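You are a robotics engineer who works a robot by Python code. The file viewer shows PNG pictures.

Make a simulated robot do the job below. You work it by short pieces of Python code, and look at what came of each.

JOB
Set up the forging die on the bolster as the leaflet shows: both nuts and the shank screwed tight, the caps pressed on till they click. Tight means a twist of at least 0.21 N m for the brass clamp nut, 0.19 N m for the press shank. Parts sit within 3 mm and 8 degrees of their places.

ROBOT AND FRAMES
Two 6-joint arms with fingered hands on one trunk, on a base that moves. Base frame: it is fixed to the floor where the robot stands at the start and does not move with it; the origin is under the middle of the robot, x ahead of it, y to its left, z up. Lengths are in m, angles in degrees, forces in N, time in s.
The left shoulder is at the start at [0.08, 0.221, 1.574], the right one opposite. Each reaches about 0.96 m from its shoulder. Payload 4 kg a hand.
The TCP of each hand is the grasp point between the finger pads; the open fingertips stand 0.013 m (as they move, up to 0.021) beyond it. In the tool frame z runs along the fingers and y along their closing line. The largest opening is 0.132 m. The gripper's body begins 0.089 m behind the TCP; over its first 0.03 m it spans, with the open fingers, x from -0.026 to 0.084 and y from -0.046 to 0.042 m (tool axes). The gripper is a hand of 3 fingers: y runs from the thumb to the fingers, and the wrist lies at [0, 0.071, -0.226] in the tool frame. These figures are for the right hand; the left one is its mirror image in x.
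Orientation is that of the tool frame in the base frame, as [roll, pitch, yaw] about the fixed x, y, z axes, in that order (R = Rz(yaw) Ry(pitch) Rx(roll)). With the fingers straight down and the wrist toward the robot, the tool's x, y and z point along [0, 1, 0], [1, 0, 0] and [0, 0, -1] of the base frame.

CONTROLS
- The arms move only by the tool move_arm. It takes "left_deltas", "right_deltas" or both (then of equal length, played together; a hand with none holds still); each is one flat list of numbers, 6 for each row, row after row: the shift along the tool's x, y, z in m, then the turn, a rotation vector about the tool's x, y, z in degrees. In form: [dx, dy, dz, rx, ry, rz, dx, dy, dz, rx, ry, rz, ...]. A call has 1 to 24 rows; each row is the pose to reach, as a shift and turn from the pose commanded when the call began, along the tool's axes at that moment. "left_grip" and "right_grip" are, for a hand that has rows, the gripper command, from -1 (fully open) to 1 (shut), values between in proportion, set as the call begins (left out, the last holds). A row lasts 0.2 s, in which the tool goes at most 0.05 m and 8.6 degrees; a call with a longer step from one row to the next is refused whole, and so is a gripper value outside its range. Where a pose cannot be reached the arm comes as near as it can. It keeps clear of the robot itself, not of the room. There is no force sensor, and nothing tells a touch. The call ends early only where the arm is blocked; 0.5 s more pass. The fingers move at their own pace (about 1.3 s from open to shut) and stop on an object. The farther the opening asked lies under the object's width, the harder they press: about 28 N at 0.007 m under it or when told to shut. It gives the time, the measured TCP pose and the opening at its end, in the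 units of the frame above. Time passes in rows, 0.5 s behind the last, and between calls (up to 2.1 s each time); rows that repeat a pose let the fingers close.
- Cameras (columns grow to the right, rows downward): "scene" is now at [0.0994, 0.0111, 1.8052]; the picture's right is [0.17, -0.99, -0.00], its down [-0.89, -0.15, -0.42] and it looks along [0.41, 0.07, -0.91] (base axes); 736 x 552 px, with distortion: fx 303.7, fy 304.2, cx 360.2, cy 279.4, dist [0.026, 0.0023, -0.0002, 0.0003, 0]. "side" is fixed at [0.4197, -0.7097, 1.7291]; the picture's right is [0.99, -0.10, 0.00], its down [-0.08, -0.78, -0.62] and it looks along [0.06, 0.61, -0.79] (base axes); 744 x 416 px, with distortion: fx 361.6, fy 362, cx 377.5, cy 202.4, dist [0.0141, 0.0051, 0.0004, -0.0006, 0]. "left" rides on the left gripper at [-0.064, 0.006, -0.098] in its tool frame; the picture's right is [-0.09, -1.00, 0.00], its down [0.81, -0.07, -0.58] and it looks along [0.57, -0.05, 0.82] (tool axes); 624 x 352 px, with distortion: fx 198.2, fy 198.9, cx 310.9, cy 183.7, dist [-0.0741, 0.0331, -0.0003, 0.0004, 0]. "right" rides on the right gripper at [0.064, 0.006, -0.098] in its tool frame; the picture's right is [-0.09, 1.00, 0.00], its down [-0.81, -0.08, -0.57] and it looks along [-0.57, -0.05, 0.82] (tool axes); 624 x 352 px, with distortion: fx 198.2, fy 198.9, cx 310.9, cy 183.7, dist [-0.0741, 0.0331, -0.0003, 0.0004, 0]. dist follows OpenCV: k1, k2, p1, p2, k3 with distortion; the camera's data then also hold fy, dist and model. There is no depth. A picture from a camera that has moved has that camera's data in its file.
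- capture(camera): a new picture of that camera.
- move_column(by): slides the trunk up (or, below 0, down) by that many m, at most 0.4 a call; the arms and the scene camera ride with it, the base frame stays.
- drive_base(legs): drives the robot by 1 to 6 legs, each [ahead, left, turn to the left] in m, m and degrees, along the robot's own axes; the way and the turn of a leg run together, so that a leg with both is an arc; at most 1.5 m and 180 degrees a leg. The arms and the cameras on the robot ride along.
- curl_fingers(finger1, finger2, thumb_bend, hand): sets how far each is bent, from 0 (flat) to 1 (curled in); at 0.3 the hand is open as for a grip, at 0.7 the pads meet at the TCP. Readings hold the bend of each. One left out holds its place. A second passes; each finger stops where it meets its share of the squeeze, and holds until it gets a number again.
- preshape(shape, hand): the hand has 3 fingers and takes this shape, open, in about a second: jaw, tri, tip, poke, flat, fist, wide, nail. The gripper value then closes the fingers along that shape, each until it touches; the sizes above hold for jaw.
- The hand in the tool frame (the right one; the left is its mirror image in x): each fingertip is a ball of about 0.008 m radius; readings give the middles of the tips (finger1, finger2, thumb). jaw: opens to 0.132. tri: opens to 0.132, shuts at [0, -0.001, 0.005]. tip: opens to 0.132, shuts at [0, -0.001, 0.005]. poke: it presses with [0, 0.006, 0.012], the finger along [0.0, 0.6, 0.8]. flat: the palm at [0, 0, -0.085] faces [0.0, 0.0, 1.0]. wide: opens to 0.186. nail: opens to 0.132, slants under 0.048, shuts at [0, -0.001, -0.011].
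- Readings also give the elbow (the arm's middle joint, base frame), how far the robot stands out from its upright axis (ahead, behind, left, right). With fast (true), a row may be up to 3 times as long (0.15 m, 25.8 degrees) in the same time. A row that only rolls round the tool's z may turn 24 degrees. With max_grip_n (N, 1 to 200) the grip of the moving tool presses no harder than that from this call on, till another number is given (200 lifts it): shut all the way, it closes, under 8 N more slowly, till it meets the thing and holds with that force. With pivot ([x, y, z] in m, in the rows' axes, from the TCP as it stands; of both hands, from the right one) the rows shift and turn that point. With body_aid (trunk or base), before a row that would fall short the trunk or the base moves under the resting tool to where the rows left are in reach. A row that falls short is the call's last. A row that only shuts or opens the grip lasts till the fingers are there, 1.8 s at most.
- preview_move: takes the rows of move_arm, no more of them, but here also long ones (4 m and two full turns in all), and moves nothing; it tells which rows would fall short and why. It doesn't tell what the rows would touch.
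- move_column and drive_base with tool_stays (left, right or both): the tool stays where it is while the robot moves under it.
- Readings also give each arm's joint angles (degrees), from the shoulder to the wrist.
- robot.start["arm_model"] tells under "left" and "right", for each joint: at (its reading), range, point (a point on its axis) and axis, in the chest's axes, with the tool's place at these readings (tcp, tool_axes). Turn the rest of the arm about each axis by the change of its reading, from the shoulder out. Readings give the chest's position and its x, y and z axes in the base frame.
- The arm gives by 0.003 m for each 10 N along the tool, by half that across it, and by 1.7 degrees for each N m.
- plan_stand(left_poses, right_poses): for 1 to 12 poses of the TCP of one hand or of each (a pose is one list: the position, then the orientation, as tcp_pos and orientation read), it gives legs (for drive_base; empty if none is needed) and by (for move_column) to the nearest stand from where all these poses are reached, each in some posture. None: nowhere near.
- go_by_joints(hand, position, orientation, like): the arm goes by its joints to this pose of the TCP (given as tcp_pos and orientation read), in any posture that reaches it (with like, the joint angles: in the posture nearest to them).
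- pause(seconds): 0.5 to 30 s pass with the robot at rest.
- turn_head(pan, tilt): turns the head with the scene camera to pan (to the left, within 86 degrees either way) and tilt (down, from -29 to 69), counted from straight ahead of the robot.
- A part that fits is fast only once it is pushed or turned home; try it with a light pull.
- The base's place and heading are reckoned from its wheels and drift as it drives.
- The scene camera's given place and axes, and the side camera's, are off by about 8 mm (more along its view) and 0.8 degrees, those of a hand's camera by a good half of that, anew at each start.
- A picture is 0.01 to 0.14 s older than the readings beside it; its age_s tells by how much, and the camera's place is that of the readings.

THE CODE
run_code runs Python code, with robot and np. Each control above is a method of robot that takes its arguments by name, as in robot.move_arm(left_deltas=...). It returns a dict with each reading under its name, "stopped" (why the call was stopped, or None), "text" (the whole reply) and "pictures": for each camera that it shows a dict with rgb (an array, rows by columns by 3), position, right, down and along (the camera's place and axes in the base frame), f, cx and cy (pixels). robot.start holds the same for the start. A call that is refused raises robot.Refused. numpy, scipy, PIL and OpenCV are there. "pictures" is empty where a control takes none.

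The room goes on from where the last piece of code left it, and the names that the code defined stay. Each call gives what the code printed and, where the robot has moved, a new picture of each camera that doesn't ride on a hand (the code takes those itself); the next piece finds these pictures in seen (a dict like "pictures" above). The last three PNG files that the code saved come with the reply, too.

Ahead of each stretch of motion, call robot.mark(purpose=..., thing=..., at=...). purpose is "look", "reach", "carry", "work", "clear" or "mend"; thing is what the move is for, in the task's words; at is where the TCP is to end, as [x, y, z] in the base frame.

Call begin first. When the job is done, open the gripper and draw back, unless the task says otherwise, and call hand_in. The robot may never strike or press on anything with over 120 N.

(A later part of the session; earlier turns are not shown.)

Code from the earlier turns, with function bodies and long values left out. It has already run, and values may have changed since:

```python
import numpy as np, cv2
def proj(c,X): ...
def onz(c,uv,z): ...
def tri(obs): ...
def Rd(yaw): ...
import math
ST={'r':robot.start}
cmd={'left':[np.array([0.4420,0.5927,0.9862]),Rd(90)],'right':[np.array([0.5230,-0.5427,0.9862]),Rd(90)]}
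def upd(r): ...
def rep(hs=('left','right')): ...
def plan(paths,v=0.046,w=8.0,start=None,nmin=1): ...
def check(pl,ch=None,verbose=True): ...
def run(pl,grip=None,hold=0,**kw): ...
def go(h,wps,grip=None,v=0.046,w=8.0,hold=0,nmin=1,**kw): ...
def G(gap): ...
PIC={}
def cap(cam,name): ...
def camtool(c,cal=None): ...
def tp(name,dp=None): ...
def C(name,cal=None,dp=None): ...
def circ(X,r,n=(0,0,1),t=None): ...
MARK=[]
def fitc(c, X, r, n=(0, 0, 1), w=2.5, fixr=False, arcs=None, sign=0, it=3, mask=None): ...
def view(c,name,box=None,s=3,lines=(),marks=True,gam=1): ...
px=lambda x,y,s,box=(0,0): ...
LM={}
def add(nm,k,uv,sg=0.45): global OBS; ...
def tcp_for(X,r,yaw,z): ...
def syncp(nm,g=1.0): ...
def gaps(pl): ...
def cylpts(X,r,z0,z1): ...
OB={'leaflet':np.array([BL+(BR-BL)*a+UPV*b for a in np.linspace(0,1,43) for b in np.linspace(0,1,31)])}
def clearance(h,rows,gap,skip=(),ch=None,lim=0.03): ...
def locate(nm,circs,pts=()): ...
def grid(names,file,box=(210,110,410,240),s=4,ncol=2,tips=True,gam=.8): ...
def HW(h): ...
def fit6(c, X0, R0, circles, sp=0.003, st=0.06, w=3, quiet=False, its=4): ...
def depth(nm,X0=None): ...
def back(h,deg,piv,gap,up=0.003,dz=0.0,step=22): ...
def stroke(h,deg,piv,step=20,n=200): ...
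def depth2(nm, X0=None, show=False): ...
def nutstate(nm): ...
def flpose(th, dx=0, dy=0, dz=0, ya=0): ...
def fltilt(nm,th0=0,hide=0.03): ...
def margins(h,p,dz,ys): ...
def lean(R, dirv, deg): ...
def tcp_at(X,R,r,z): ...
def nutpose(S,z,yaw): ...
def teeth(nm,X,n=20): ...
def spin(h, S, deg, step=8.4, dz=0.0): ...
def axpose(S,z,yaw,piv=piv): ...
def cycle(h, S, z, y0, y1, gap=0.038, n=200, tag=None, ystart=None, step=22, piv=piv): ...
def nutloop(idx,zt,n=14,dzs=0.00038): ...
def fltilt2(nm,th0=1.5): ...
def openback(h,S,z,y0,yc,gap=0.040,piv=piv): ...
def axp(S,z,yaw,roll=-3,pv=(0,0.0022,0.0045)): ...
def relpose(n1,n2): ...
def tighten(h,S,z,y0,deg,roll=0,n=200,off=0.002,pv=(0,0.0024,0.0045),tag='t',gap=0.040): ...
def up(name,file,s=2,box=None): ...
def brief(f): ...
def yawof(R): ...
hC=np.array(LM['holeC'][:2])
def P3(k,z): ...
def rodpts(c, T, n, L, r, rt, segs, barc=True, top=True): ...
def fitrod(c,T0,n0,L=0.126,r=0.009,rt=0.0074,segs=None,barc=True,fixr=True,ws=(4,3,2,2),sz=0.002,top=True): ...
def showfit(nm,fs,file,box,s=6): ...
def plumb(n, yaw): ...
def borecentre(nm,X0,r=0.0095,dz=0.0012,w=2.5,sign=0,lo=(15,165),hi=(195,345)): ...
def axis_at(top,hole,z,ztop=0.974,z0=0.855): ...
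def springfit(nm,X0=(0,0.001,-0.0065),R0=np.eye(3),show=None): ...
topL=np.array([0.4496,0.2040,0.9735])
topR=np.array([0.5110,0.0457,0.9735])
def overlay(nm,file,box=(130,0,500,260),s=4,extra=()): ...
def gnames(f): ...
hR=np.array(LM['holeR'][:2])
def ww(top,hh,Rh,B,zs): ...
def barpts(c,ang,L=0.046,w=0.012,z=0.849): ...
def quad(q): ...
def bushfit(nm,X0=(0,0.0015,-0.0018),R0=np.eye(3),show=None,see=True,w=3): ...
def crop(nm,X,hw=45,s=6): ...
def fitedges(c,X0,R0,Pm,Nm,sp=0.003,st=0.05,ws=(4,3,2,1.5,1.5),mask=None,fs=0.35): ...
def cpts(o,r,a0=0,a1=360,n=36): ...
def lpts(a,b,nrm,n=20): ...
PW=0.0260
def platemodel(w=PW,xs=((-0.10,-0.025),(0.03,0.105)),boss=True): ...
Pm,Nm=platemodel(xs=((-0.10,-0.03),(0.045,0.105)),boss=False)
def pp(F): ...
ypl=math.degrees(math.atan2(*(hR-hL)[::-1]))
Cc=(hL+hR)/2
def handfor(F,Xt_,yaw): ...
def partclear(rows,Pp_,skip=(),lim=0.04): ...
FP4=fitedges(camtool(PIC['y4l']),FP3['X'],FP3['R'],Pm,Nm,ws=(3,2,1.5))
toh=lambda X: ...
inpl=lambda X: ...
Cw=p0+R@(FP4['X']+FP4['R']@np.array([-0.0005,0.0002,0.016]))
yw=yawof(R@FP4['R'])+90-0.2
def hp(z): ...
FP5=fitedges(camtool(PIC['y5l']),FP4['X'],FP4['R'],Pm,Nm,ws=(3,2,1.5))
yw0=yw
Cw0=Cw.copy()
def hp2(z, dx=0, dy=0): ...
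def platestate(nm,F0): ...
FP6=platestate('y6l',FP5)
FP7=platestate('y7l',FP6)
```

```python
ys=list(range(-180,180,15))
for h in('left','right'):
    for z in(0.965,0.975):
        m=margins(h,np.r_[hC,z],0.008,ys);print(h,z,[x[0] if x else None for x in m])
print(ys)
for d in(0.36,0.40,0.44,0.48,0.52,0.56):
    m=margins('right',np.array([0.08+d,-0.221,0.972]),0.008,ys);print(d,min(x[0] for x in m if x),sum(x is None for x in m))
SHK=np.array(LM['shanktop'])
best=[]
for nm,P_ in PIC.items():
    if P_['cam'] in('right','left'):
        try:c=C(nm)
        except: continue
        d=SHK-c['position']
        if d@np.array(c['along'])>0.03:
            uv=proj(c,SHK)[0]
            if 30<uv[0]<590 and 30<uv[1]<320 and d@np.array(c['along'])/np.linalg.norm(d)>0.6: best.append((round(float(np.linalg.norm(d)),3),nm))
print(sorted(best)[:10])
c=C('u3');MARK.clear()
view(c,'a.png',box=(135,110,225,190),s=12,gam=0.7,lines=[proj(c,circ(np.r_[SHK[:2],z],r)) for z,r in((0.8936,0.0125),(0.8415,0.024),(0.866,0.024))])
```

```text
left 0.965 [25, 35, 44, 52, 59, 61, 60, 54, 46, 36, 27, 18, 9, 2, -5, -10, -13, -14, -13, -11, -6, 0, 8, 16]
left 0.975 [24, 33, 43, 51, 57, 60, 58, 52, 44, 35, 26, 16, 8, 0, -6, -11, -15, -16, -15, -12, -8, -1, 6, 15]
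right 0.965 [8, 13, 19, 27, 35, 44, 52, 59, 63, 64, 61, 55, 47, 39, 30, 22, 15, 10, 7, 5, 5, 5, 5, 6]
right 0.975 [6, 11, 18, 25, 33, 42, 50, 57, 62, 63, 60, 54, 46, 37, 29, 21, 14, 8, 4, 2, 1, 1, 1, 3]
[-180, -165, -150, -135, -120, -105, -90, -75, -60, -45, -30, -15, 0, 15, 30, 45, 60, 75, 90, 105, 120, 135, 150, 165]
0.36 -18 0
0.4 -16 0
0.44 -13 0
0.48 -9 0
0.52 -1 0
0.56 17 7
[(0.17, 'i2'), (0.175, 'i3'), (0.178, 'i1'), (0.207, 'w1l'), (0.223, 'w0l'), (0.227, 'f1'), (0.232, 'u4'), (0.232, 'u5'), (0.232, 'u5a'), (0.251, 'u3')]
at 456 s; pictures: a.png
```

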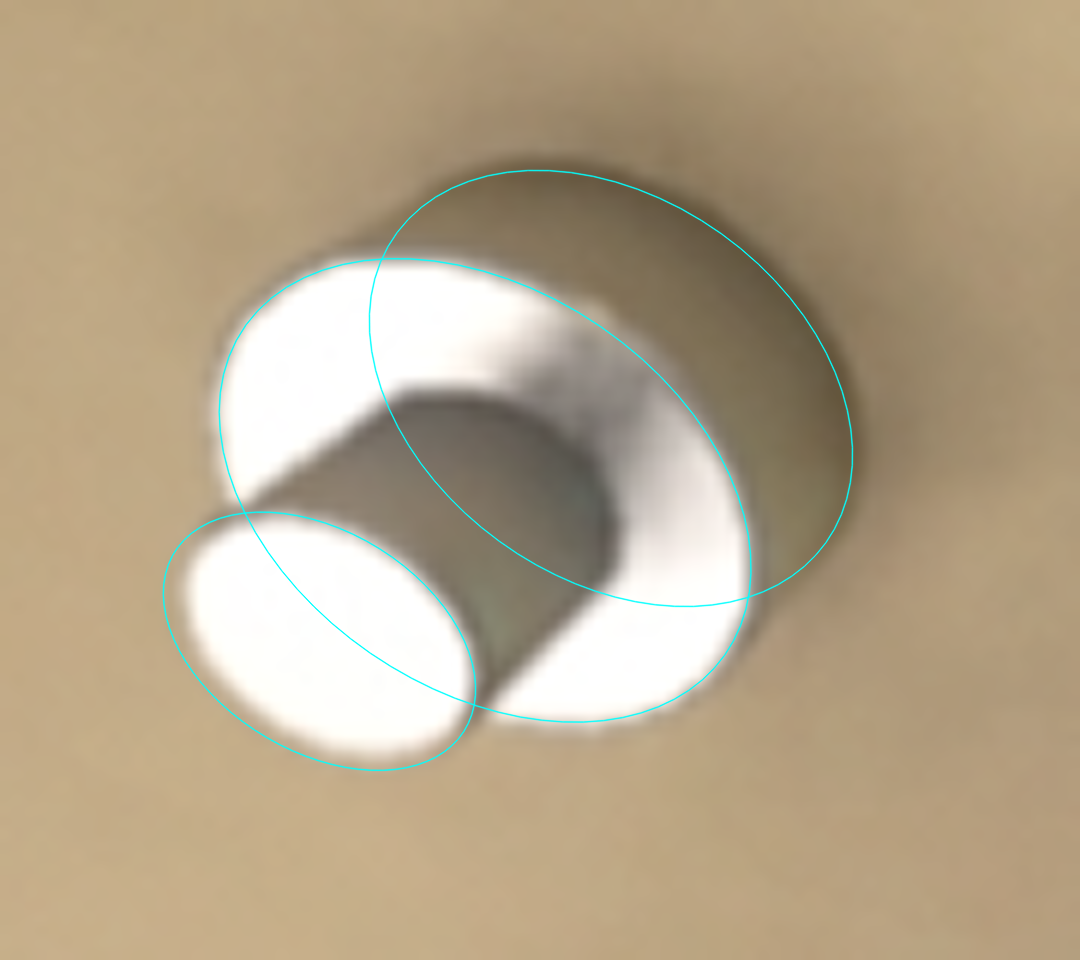

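```python
obs=[];MARK.clear()
for nm in['y0r','g5','w0r','g7','g8','n1']:
    c=C(nm);X=np.array([0.6745,-0.2068,0.8955])
    try:
        f_p=fitc(c,X,0.0127,w=3.5,sign=-1);print(nm,f_p['X'].round(4),round(f_p['r'],4),round(f_p['med'],2),f_p['n'],np.round(c['position'],3));obs.append((c,f_p['uv']))
    except Exception as e: print(nm,e)
    MARK.clear()
print(tri(obs))
c=C('y0r');f_p=fitc(c,[0.6738,-0.2066,0.8955],0.0128,w=2,sign=-1);view(c,'a.png',box=(285,100,355,180),s=10,gam=0.7);MARK.clear();print(f_p['X'],f_p['r'])
```

```text
y0r [ 0.674  -0.2068  0.8955] 0.0129 0.09 72 [ 0.718 -0.249  1.017]
g5 [ 0.6746 -0.2064  0.8955] 0.0124 0.3 61 [ 0.663 -0.313  0.994]
w0r [ 0.6744 -0.2053  0.8955] 0.0122 0.22 61 [ 0.841 -0.327  1.025]
g7 [ 0.6751 -0.2048  0.8955] 0.0126 0.31 55 [ 0.662 -0.31   0.952]
g8 [ 0.6752 -0.2049  0.8955] 0.0125 0.28 57 [ 0.661 -0.312  0.968]
n1 [ 0.6728 -0.2065  0.8955] 0.0128 0.16 36 [ 0.556 -0.176  0.995]
(array([ 0.6745, -0.2063,  0.8957]), [0.0007, 0.0003, 0.0007, 0.0007, 0.0008, 0.0014])
[ 0.674  -0.2068  0.8955] 0.0129156683582674
at 456 s; pictures: a.png
```

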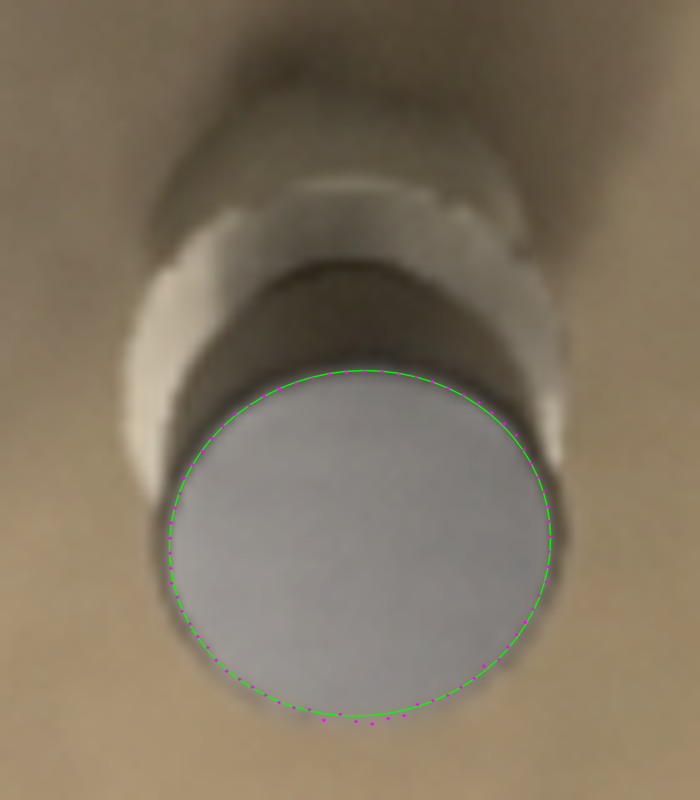

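```python
ctr=np.array([0.4799,0.1246])
OB['plate']=np.array([np.r_[ctr,0.9535]+Rd(ypl)@[x,y,z] for x in np.linspace(-.11,.11,56) for y in np.linspace(-.026,.026,14) for z in(0,0.016)]);OB['boss']=cylpts(ctr,0.018,0.954,0.9625)
OB['shanktop']=np.vstack([cylpts(SHK,0.0245,0.842,0.866),cylpts(SHK,0.012,0.866,0.892)])
cap('right','z0r');c=C('z0r');f_p=fitc(c,[0.674,-0.2068,0.8957],0.0129,w=2,sign=-1);MARK.clear();print(f_p['X']);syncp('z0r')
gr_=tcp_for(f_p['X'],0.0138,-45,0.8948)
pL_,RL_=cmd['left'];hl=tcp_for(SHK,0.0245,-35,0.890)
pl=plan({'left':[(pL_+[0,0,0.030],RL_,0.01,0.6),(pL_+[0,0,0.045]-0.07*Rd(ypl)[:,0],-66,0.03,1),(hl+[0.002,-0.03,0.06],-42,0.03,1),(hl+[0,0,0.02],-35,0.01,1),(hl,-35,0,0.6)],
         'right':[(gr_+[0,0,0.016],-45,0.004,1),(gr_,-45,0,0.8)]},v=0.04)
ok=check(pl);g=gaps(pl);cl=clearance('left',pl['left'],0.066);print(ok,g,cl)
assert ok and g>0.15 and all(v>0.003 for v in cl.values())
robot.mark(purpose='reach',thing='black punch',at=list(map(float,gr_)))
run(pl,{'right':G(0.040)});rep()
cap('right','z1r');cap('left','z1l')
grid(['z1l','z1r'],'a.png',box=(230,80,400,240),s=5,ncol=2)
```

```text
[ 0.6745 -0.2073  0.8957]
left 10 rows; margins [29, 26, 22, 20, 21, 22, 24, 28, 32, 32] max jump 6 end q [  16.   -9.    0.  112.  -25.  -72. -140.] elbow z min 1.073
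right 10 rows; margins [43, 44, 44, 44, 44, 44, 43, 43, 42, 42] max jump 0 end q [  4.  27.   0.  67.  31. -68. 126.] elbow z min 1.133
True 0.351 {'shanktop': 0.017, 'studNtop': 0.021, 'studFtop': 0.019, 'nutN': 0.021, 'pilL': 0.017, 'nutF': 0.021, 'bushL_': 0.021, 'plate': 0.007, 'boss': 0.014}
left t 458.9 pos [0.4291 0.3656 0.888 ] err mm [ 0.3  1.  -2. ] rot [-0.28 -0.05 -0.3 ] gap 0.0654 q [16.1, -9.2, 0.0, 112.5, -24.8, -71.8, -140.0] chest z 1.4496 stopped None
right t 458.9 pos [ 0.6769 -0.2038  0.8939] err mm [ 1.1  2.2 -0.9] rot [-0.21 -0.21  0.1 ] gap 0.0384 q [3.6, 26.4, 0.0, 68.5, 31.0, -68.9, 126.6] chest z 1.4496 stopped None
at 459 s; pictures: scene, side, a.png
```

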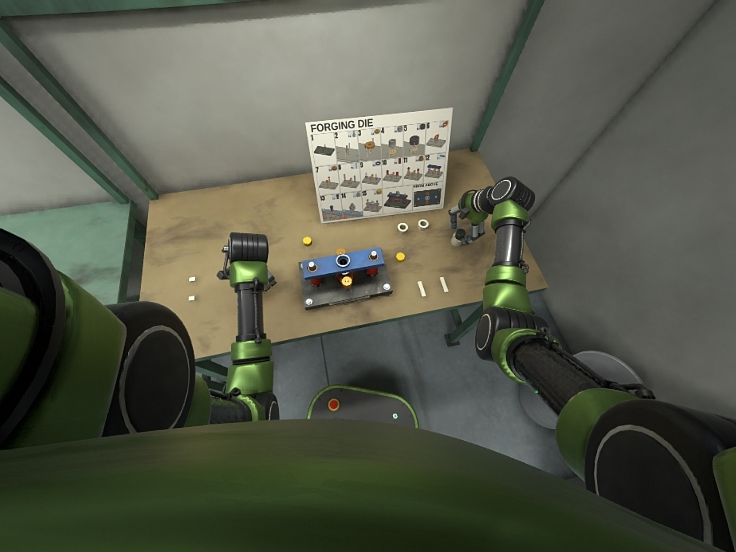

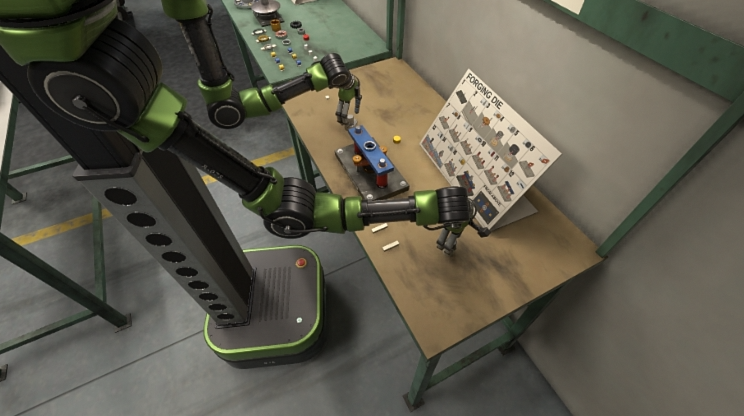

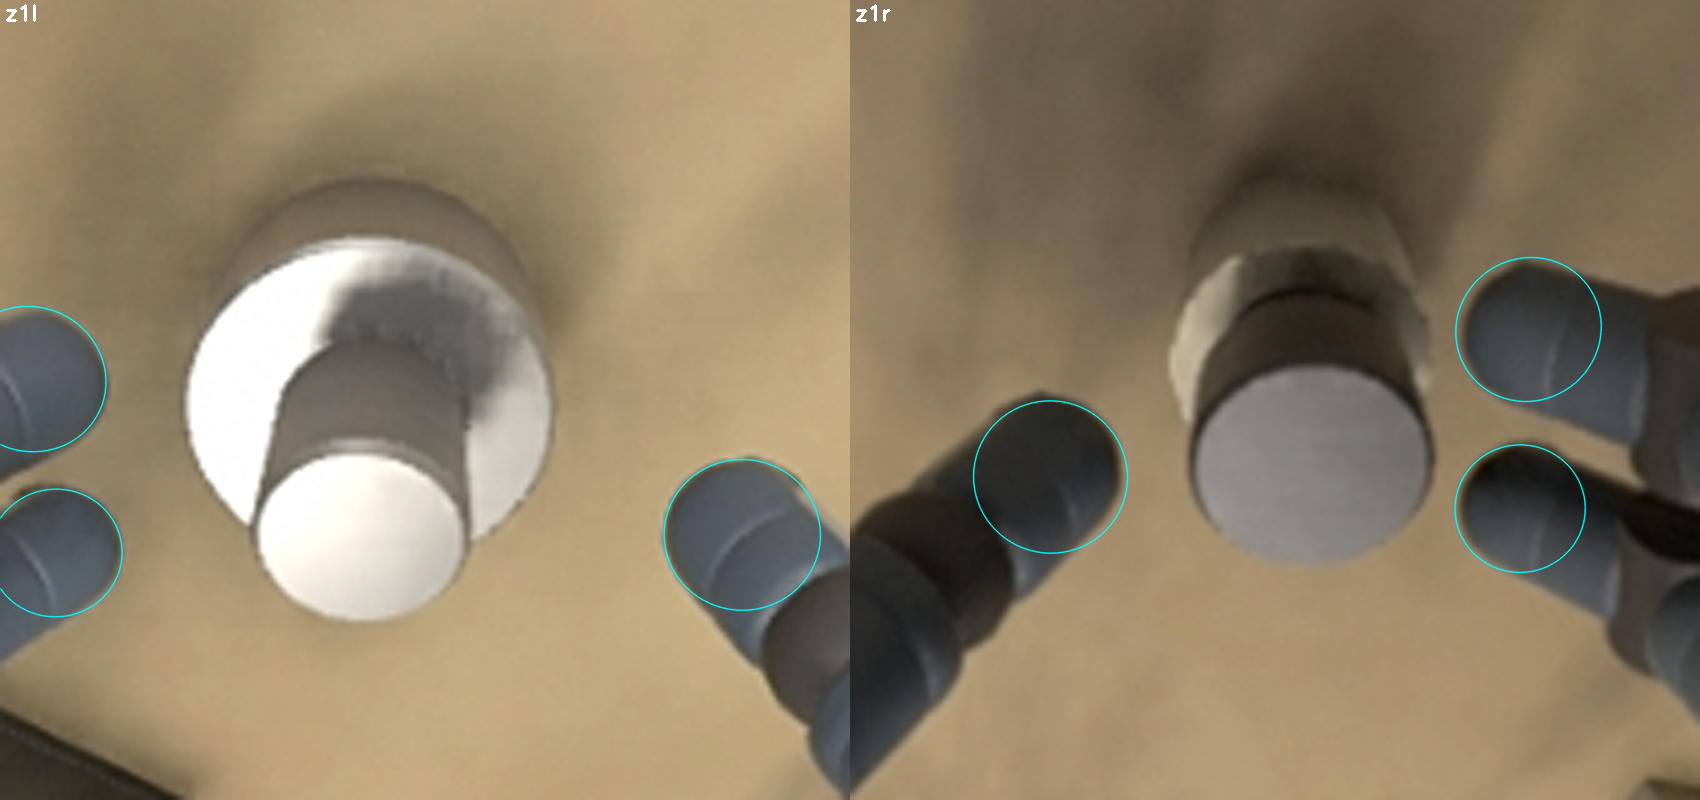

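```python
MARK.clear();c=C('z1l');p,R=tp('z1l')
ft=fitc(c,onz(c,(302,187),0.8925),0.0112,w=3,sign=-1,arcs=[(-30,210)]);fb=fitc(c,onz(c,(303.8,161),0.866),0.024,w=3,sign=-1,arcs=[(130,250),(330,50)]);ff=fitc(c,np.r_[fb['X'][:2],0.8415],0.0248,w=3,arcs=[(215,325)],fixr=True)
for k,f_ in(('stem top',ft),('base top',fb),('foot',ff)): print(k,f_['X'].round(4),round(f_['r'],4),round(f_['med'],2),(R.T@(f_['X']-p)*1e3).round(1))
view(c,'a.png',box=(255,105,355,215),s=8,gam=0.8);MARK.clear()
ct=camtool(PIC['z1r']);p2,R2=tp('z1r')
Xh,Rh_=fit6(ct,np.array([0,0.003,-0.001]),np.eye(3),[(np.zeros(3),0.0129,None)],st=0.002,sp=[.003,.003,.002],w=3);print(p2+R2@Xh)
view(ct,'b.png',box=(280,105,360,200),s=8,gam=0.7);MARK.clear()
```

```text
stem top [0.4278 0.3627 0.8925] 0.0113 0.08 [-0.4  3.2 -4.4]
base top [0.4281 0.3624 0.866 ] 0.0239 0.07 [-0.   3.2 22.1]
foot [0.4277 0.3627 0.8415] 0.0248 0.1 [-0.7  3.1 46.6]
fit6 X [ 0.0008  0.0026 -0.0025] turn [-0. -0.  0.] med 0.18
[ 0.6753 -0.2069  0.8972]
at 459 s; pictures: a.png, b.png
```

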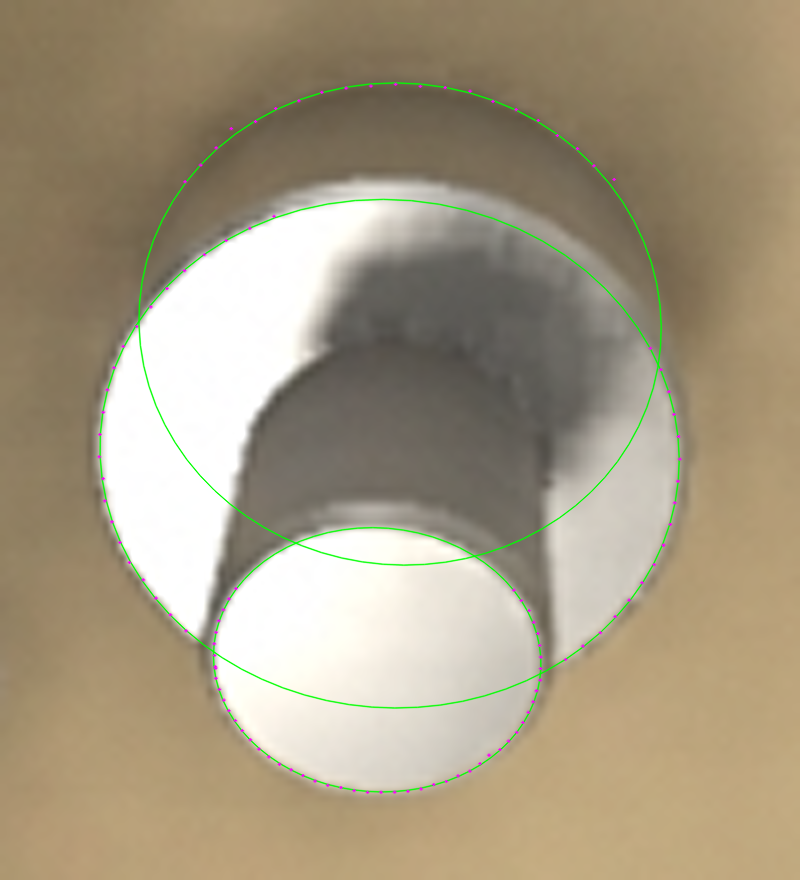

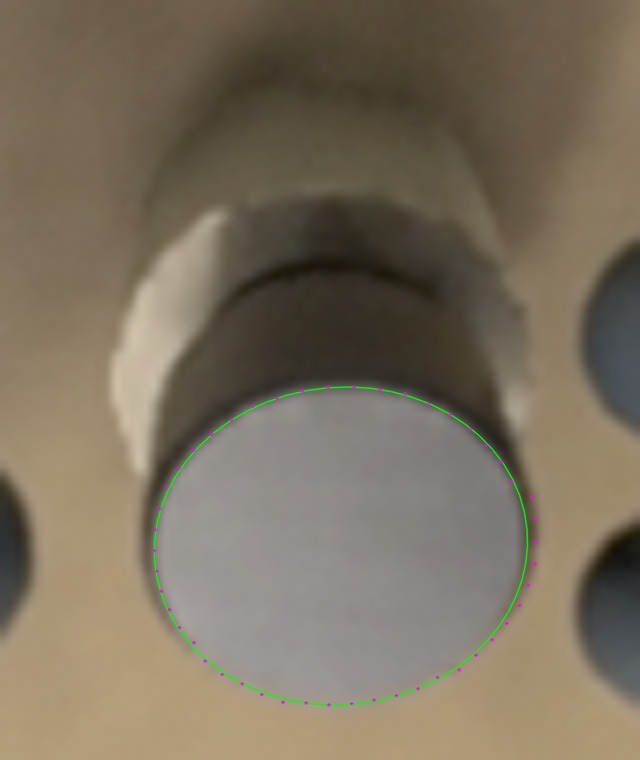

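```python
syncp('z1l')
Sx=np.array([0.4279,0.3626,0.866]);gl_=tcp_for(Sx,0.0248,-35,0.8603)
robot.mark(purpose='reach',thing='press shank',at=list(map(float,gl_)))
go('left',[(gl_+[0,0,0.016],-35,0.004,1),(gl_,-35,0,0.8)],v=0.012)
run({h:[tuple(cmd[h])] for h in cmd},{'left':1.0,'right':1.0},max_grip_n=12);rep();HW('left');HW('right')
cap('right','z2r');cap('left','z2l')
grid(['z2l','z2r'],'a.png',box=(230,80,400,260),s=5,ncol=2);print(ST['r']['trunk travel left (down, up)'])
```

```text
left t 460.0 pos [0.4287 0.3639 0.8605] err mm [0.1 0.4 0.2] rot [0.17 0.25 0.2 ] gap 0.0654 q [15.5, -9.7, 0.0, 108.3, -26.4, -68.1, -137.1] chest z 1.4496 stopped None
left t 462.2 pos [0.4279 0.364  0.8587] err mm [-0.7  0.5 -1.6] rot [0.11 0.16 0.2 ] gap 0.0427 q [15.5, -9.7, 0.0, 108.3, -26.4, -68.0, -137.1] chest z 1.4496 stopped None
right t 462.2 pos [ 0.6771 -0.2043  0.8934] err mm [ 1.3  1.7 -1.4] rot [-0.28 -0.14  0.1 ] gap 0.021 q [3.5, 26.4, 0.0, 68.5, 31.0, -68.9, 126.6] chest z 1.4496 stopped None
left tips above bench [12.7 13.  13.7] y [ 29.2  29.2 -29. ] gap 0.0427
right tips above bench [47.6 47.7 49.5] y [ 16.9  17.2 -19.3] gap 0.021
[-0.701, 0.139]
at 462 s; pictures: scene, side, a.png
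```

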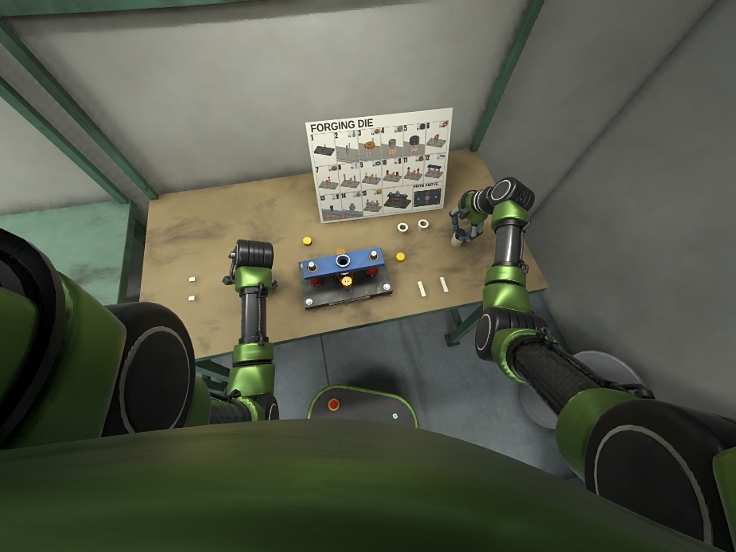

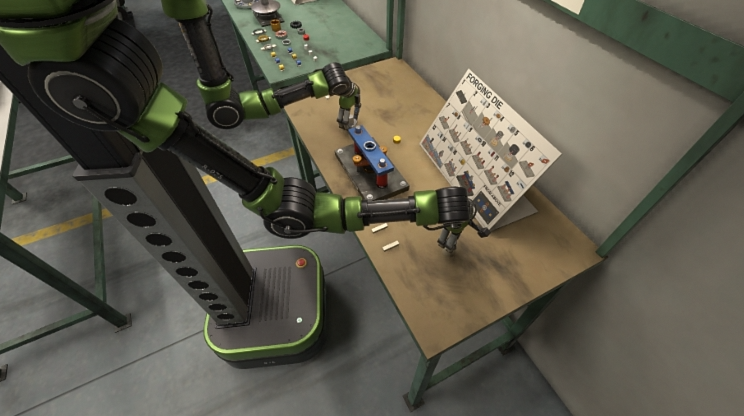

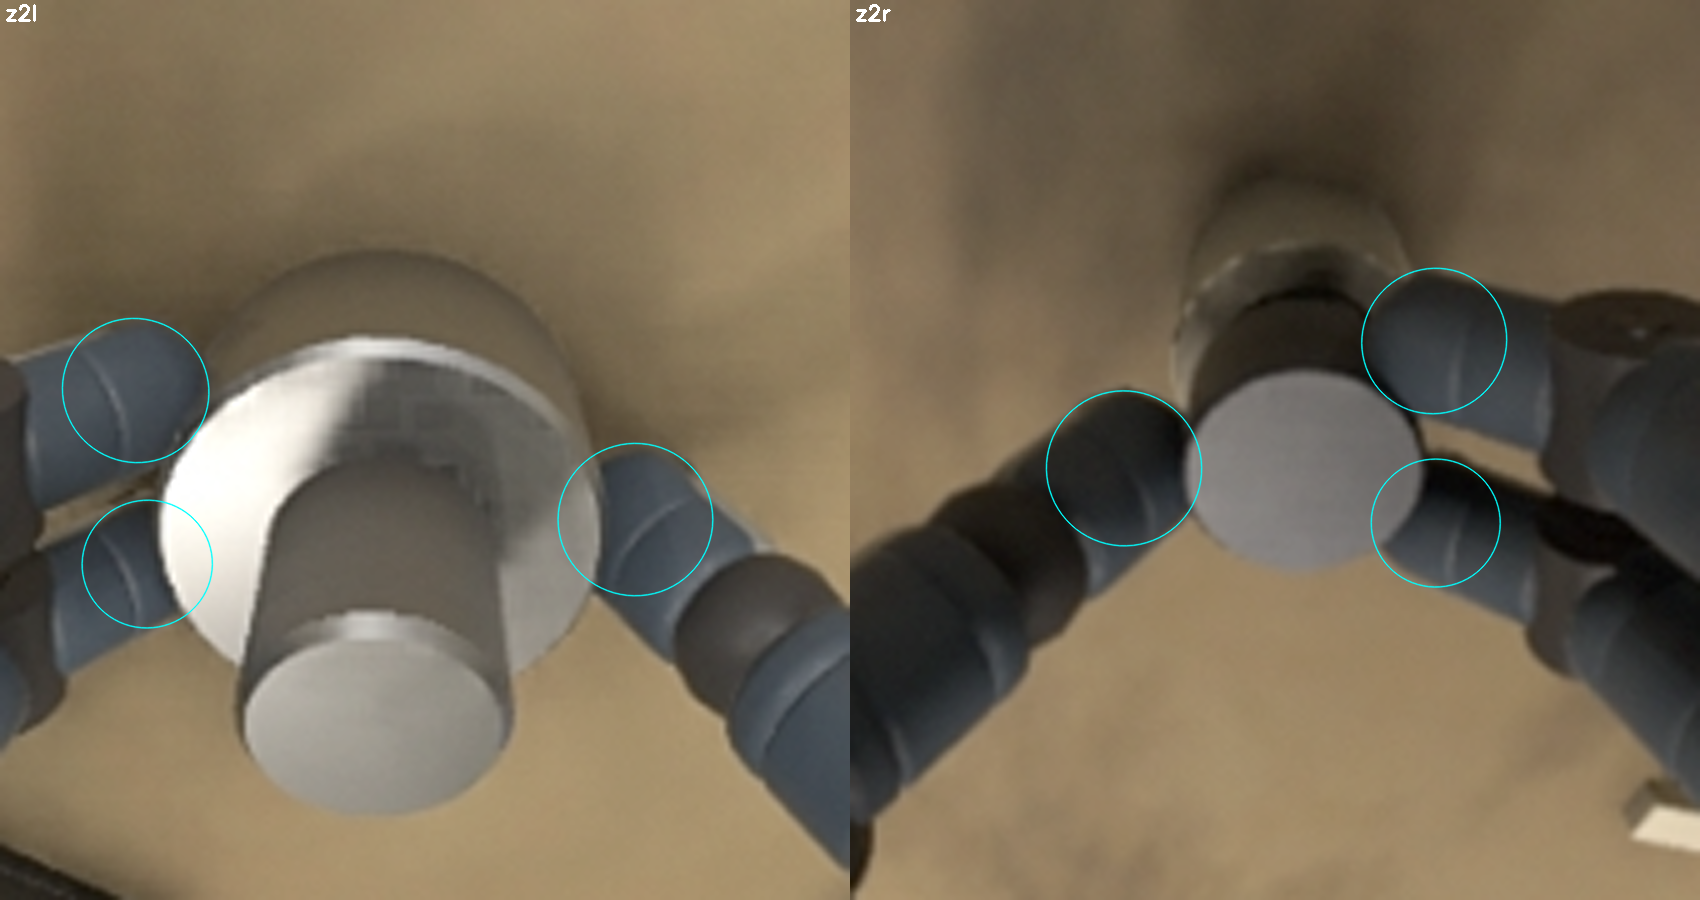

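```python
robot.mark(purpose='carry',thing='black punch',at=[float(ctr[0]),float(ctr[1]),0.975])
D=0.137
r=upd(robot.move_column(by=D))
for h in cmd: cmd[h][0]=cmd[h][0]+[0,0,D]
rep();print(r['trunk travel left (down, up)'],r['stopped'])
cap('right','z3r');cap('left','z3l')
grid(['z3l','z3r'],'a.png',box=(230,80,400,260),s=5,ncol=2)
```

```text
left t 464.4 pos [0.4277 0.3645 0.9972] err mm [-0.9  1.  -0.1] rot [0.17 0.25 0.2 ] gap 0.0424 q [15.4, -9.9, 0.0, 108.4, -26.5, -68.0, -137.0] chest z 1.5857 stopped None
right t 464.4 pos [ 0.6768 -0.2056  1.0319] err mm [1.  0.4 0.1] rot [-0.28 -0.14  0.1 ] gap 0.021 q [3.6, 26.3, 0.0, 68.7, 31.0, -69.0, 126.6] chest z 1.5857 stopped None
[-0.838, 0.002] None
at 464 s; pictures: scene, side, a.png
```

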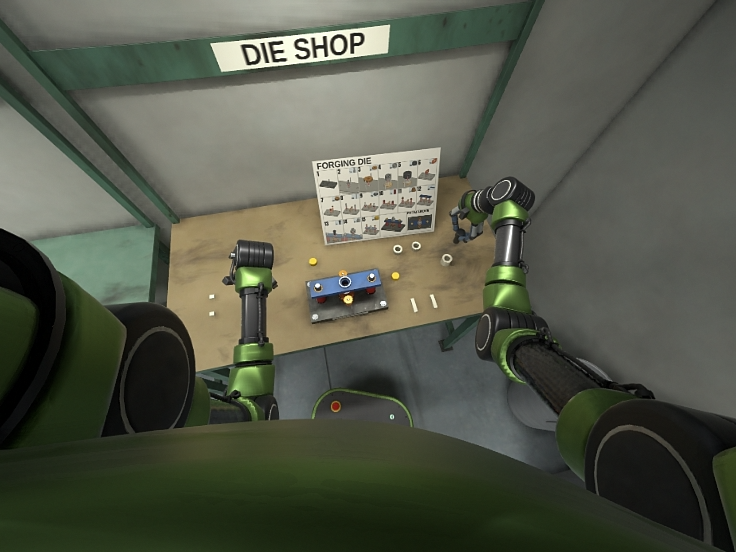

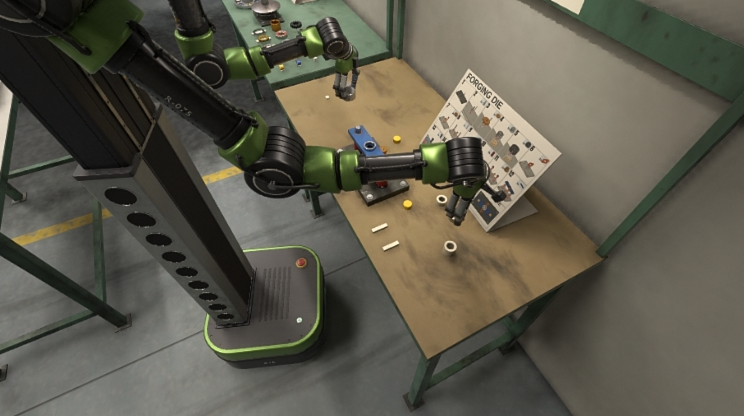

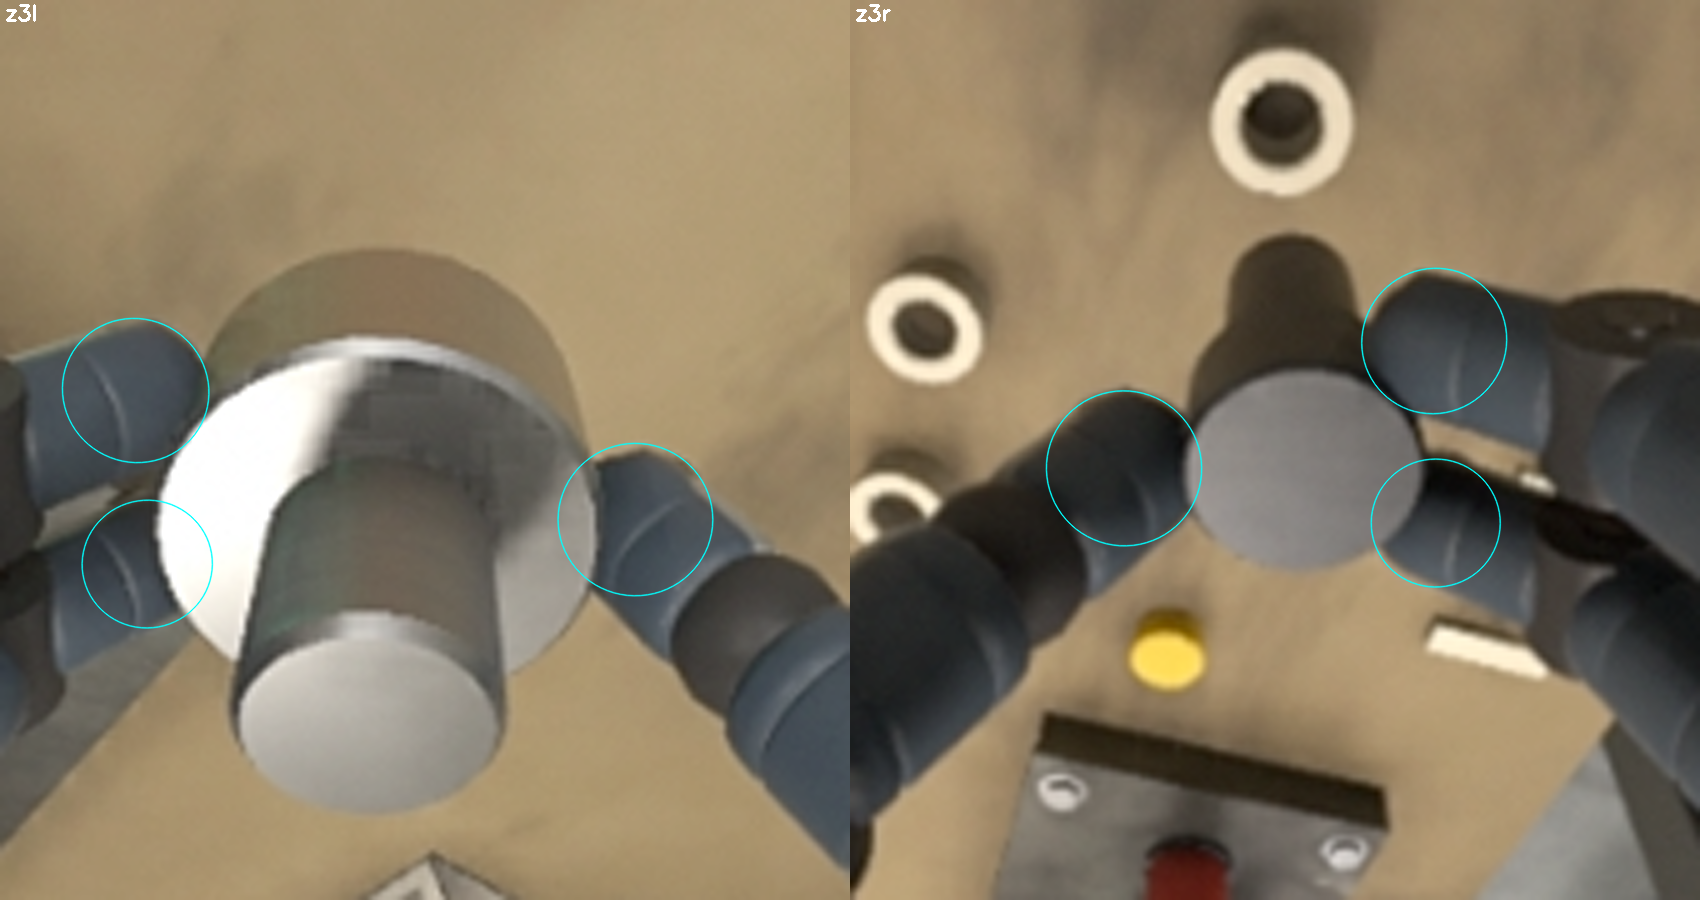

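```python
def punchfit(nm,X0=(0,0.0015,-0.002),R0=np.eye(3),show=None,tip=True):
    ct=camtool(PIC[nm]);MARK.clear()
    cs=[(np.zeros(3),0.0129,[(40,140),(220,320)])]
    if tip: cs.append((np.array([0,0,0.0533]),0.0098,[(195,345)]))
    X,R=fit6(ct,np.array(X0),R0,cs,sp=[.003,.003,.0008],st=0.08 if tip else 0.005,w=4,its=6,quiet=True)
    B=X+R@[0,0,0.0543];print(nm,'top',(X*1e3).round(1),'tip',(B*1e3).round(1),'tilt',np.degrees(R[:2,2]).round(1))
    if show: view(ct,show,box=(275,105,365,205),s=9,gam=0.6)
    MARK.clear();return dict(T=X,B=B,n=R[:,2],R=R)
pu=punchfit('z3r',show='a.png')
OB.pop('punchtop',None);OB.pop('shanktop',None)
Rh=plumb(pu['n'],-20);ph=np.r_[ctr,0.9625+0.008]-Rh@pu['B']
w=[(ph+[0.06,-0.045,0.018],plumb(pu['n'],-25),0.05,1),(ph+[0.008,-0.005,0.008],Rh,0.008,0.8),(ph,Rh,0,0.5)]
pl=plan({'right':w},v=0.03,w=6);ok=check(pl)
Pp_=np.array([pu['T']+pu['R']@[r_*math.cos(t),r_*math.sin(t),z] for t in np.linspace(0,6.28,12) for z,r_ in((0.054,0.01),(0.035,0.01),(0.016,0.014))])
g=gaps({**pl,'left':[tuple(cmd['left'])]*len(pl['right'])});pc=partclear(pl['right'],Pp_);print(ok,g,pc,clearance('right',pl['right'],0.022))
assert ok and g>0.15 and pc.get('pilR',1)>0.015
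run(pl);rep(('right',))
cap('right','z4r');pu4=punchfit('z4r',pu['T'],pu['R'],tip=False)
overlay('z4r','b.png',box=(130,0,500,290),s=4,extra=[circ(np.r_[ctr,0.9625],0.018),circ(np.r_[ctr,0.9535],0.0103),circ(topR,0.0074),circ(topL,0.0074)])
```

```text
z3r top [ 0.4  1.5 -2.6] tip [-0.1  1.4 51.7] tilt [-0.5 -0. ]
right 16 rows; margins [45, 44, 42, 41, 39, 38, 37, 35, 34, 33, 32, 31, 30, 29, 29, 28] max jump 3 end q [-37.  13.   0.  86.  22. -65. 144.] elbow z min 1.23
True 0.209 {'pilR': 0.023, 'bushR_': 0.039, 'plate': 0.017, 'boss': 0.012} {}
right t 468.5 pos [0.4798 0.1274 1.0214] err mm [-0.2  1.3 -0.8] rot [-0.34  0.12 -0.2 ] gap 0.0211 q [-37.2, 13.3, 0.0, 86.2, 21.8, -65.8, 144.1] chest z 1.5851 stopped None
z4r top [ 0.5  1.4 -2.7] tip [ 0.   1.4 51.6] tilt [-0.5 -0.1]
at 469 s; pictures: scene, side, a.png, b.png
```

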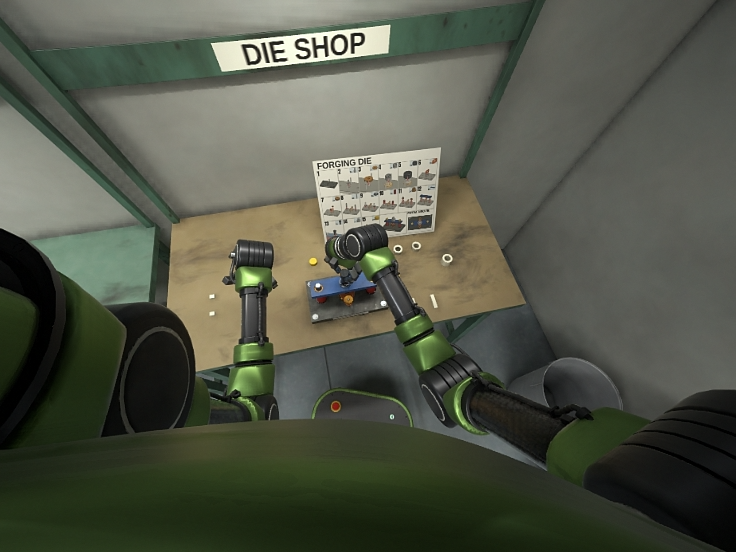

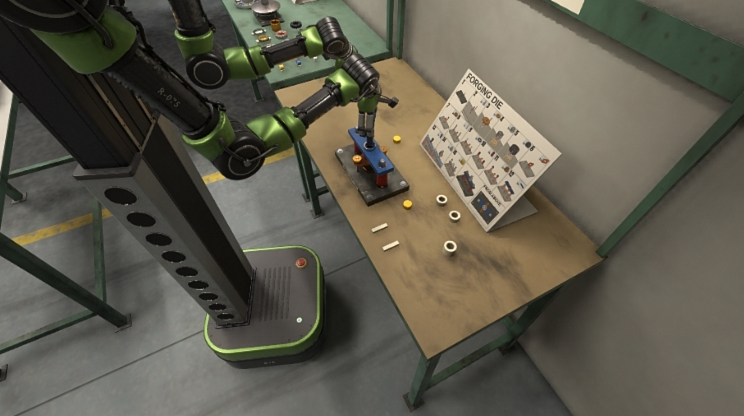

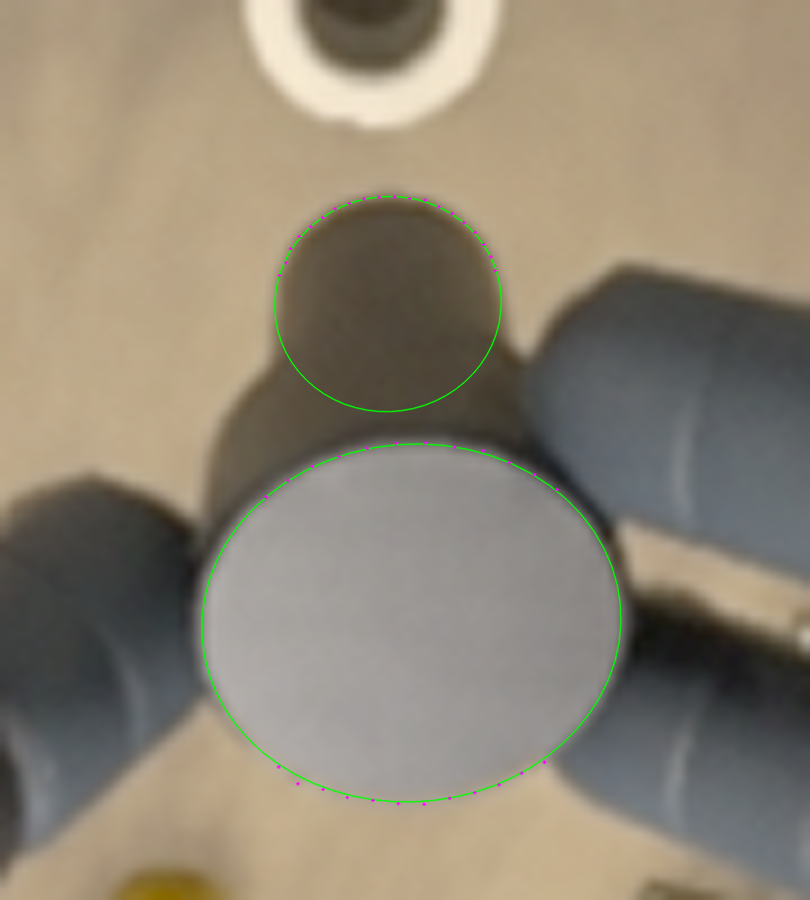

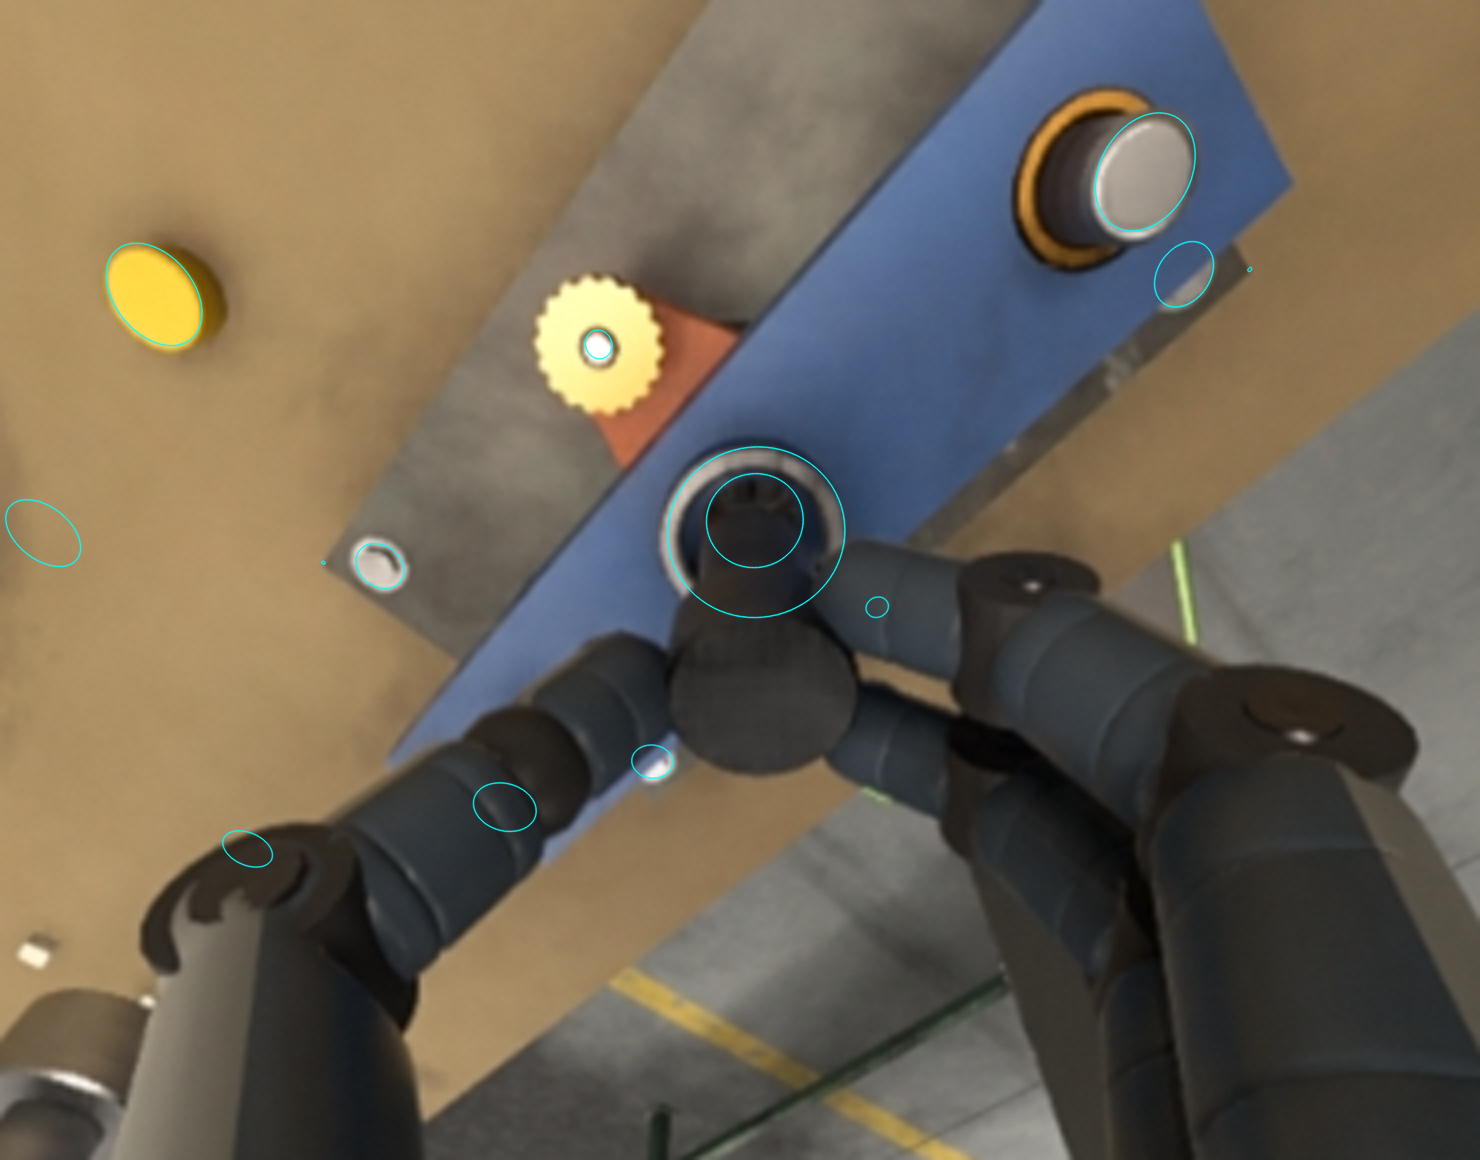

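```python
bx=(130,0)
add('z4r','cNR',px(1250,272,4,bx),0.5);add('z4r','cFL',px(322,564,4,bx),0.5)
locate('z4r',['capL','studFtop'])
ct=camtool(PIC['z4r']);p,R=tp('z4r')
L_=[cpts([0.085,0,0],0.01335,n=48),lpts([0.11,-0.01,0],[0.11,0.022,0],[1,0,0],10),lpts([-0.075,-PW,0],[0.09,-PW,0],[0,-1,0],40),lpts([0.025,PW,0],[0.105,PW,0],[0,1,0],24),cpts([0,0,-0.009],0.0179,n=48)]
Pm2,Nm2=np.vstack([l[0] for l in L_]),np.vstack([l[1] for l in L_])
def mk_(uv):
    ok=uv[:,1]<150
    ok&=~((uv[:,0]>335)&(uv[:,1]>130))
    ok&=np.linalg.norm(uv-[417,44],axis=1)>19
    return ok
FQ=fitedges(ct,R.T@(np.r_[ctr,0.9535]-p),R.T@Rd(ypl),Pm2,Nm2,ws=(3,2,1.5,1.5),mask=mk_,st=0.01)
print('plate centre in hand',(FQ['X']*1e3).round(1),FQ['med'],FQ['n'],'world',(p+R@FQ['X']).round(4),'tilt',np.degrees((R@FQ['R'])[:2,2]).round(2),'yaw',yawof(R@FQ['R'])+90)
showfit('z4r',[FQ],'a.png',(230,0,470,180),6)
pu4=punchfit('z4r',pu['T'],pu['R'],tip=True,show='b.png')
```

```text
z4r capL d mm [-0.9  0.8] r 13.37 med 0.07 n 72
z4r studFtop d mm [-0.7  0.6] r 3.01 med 0.04 n 72
tp-cmd mm [ 0.4  1.1 -0.7] [-0.27  0.08 -0.24]
plate centre in hand [-0.3  1.8 69.2] 0.2503165730382293 127 world [0.48   0.1251 0.9523] tilt [-1.1 -0.5] yaw -68.99977621119336
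z4r top [ 0.6  1.5 -2.8] tip [ 0.3  1.1 51.5] tilt [-0.3 -0.5]
at 469 s; pictures: a.png, b.png
```

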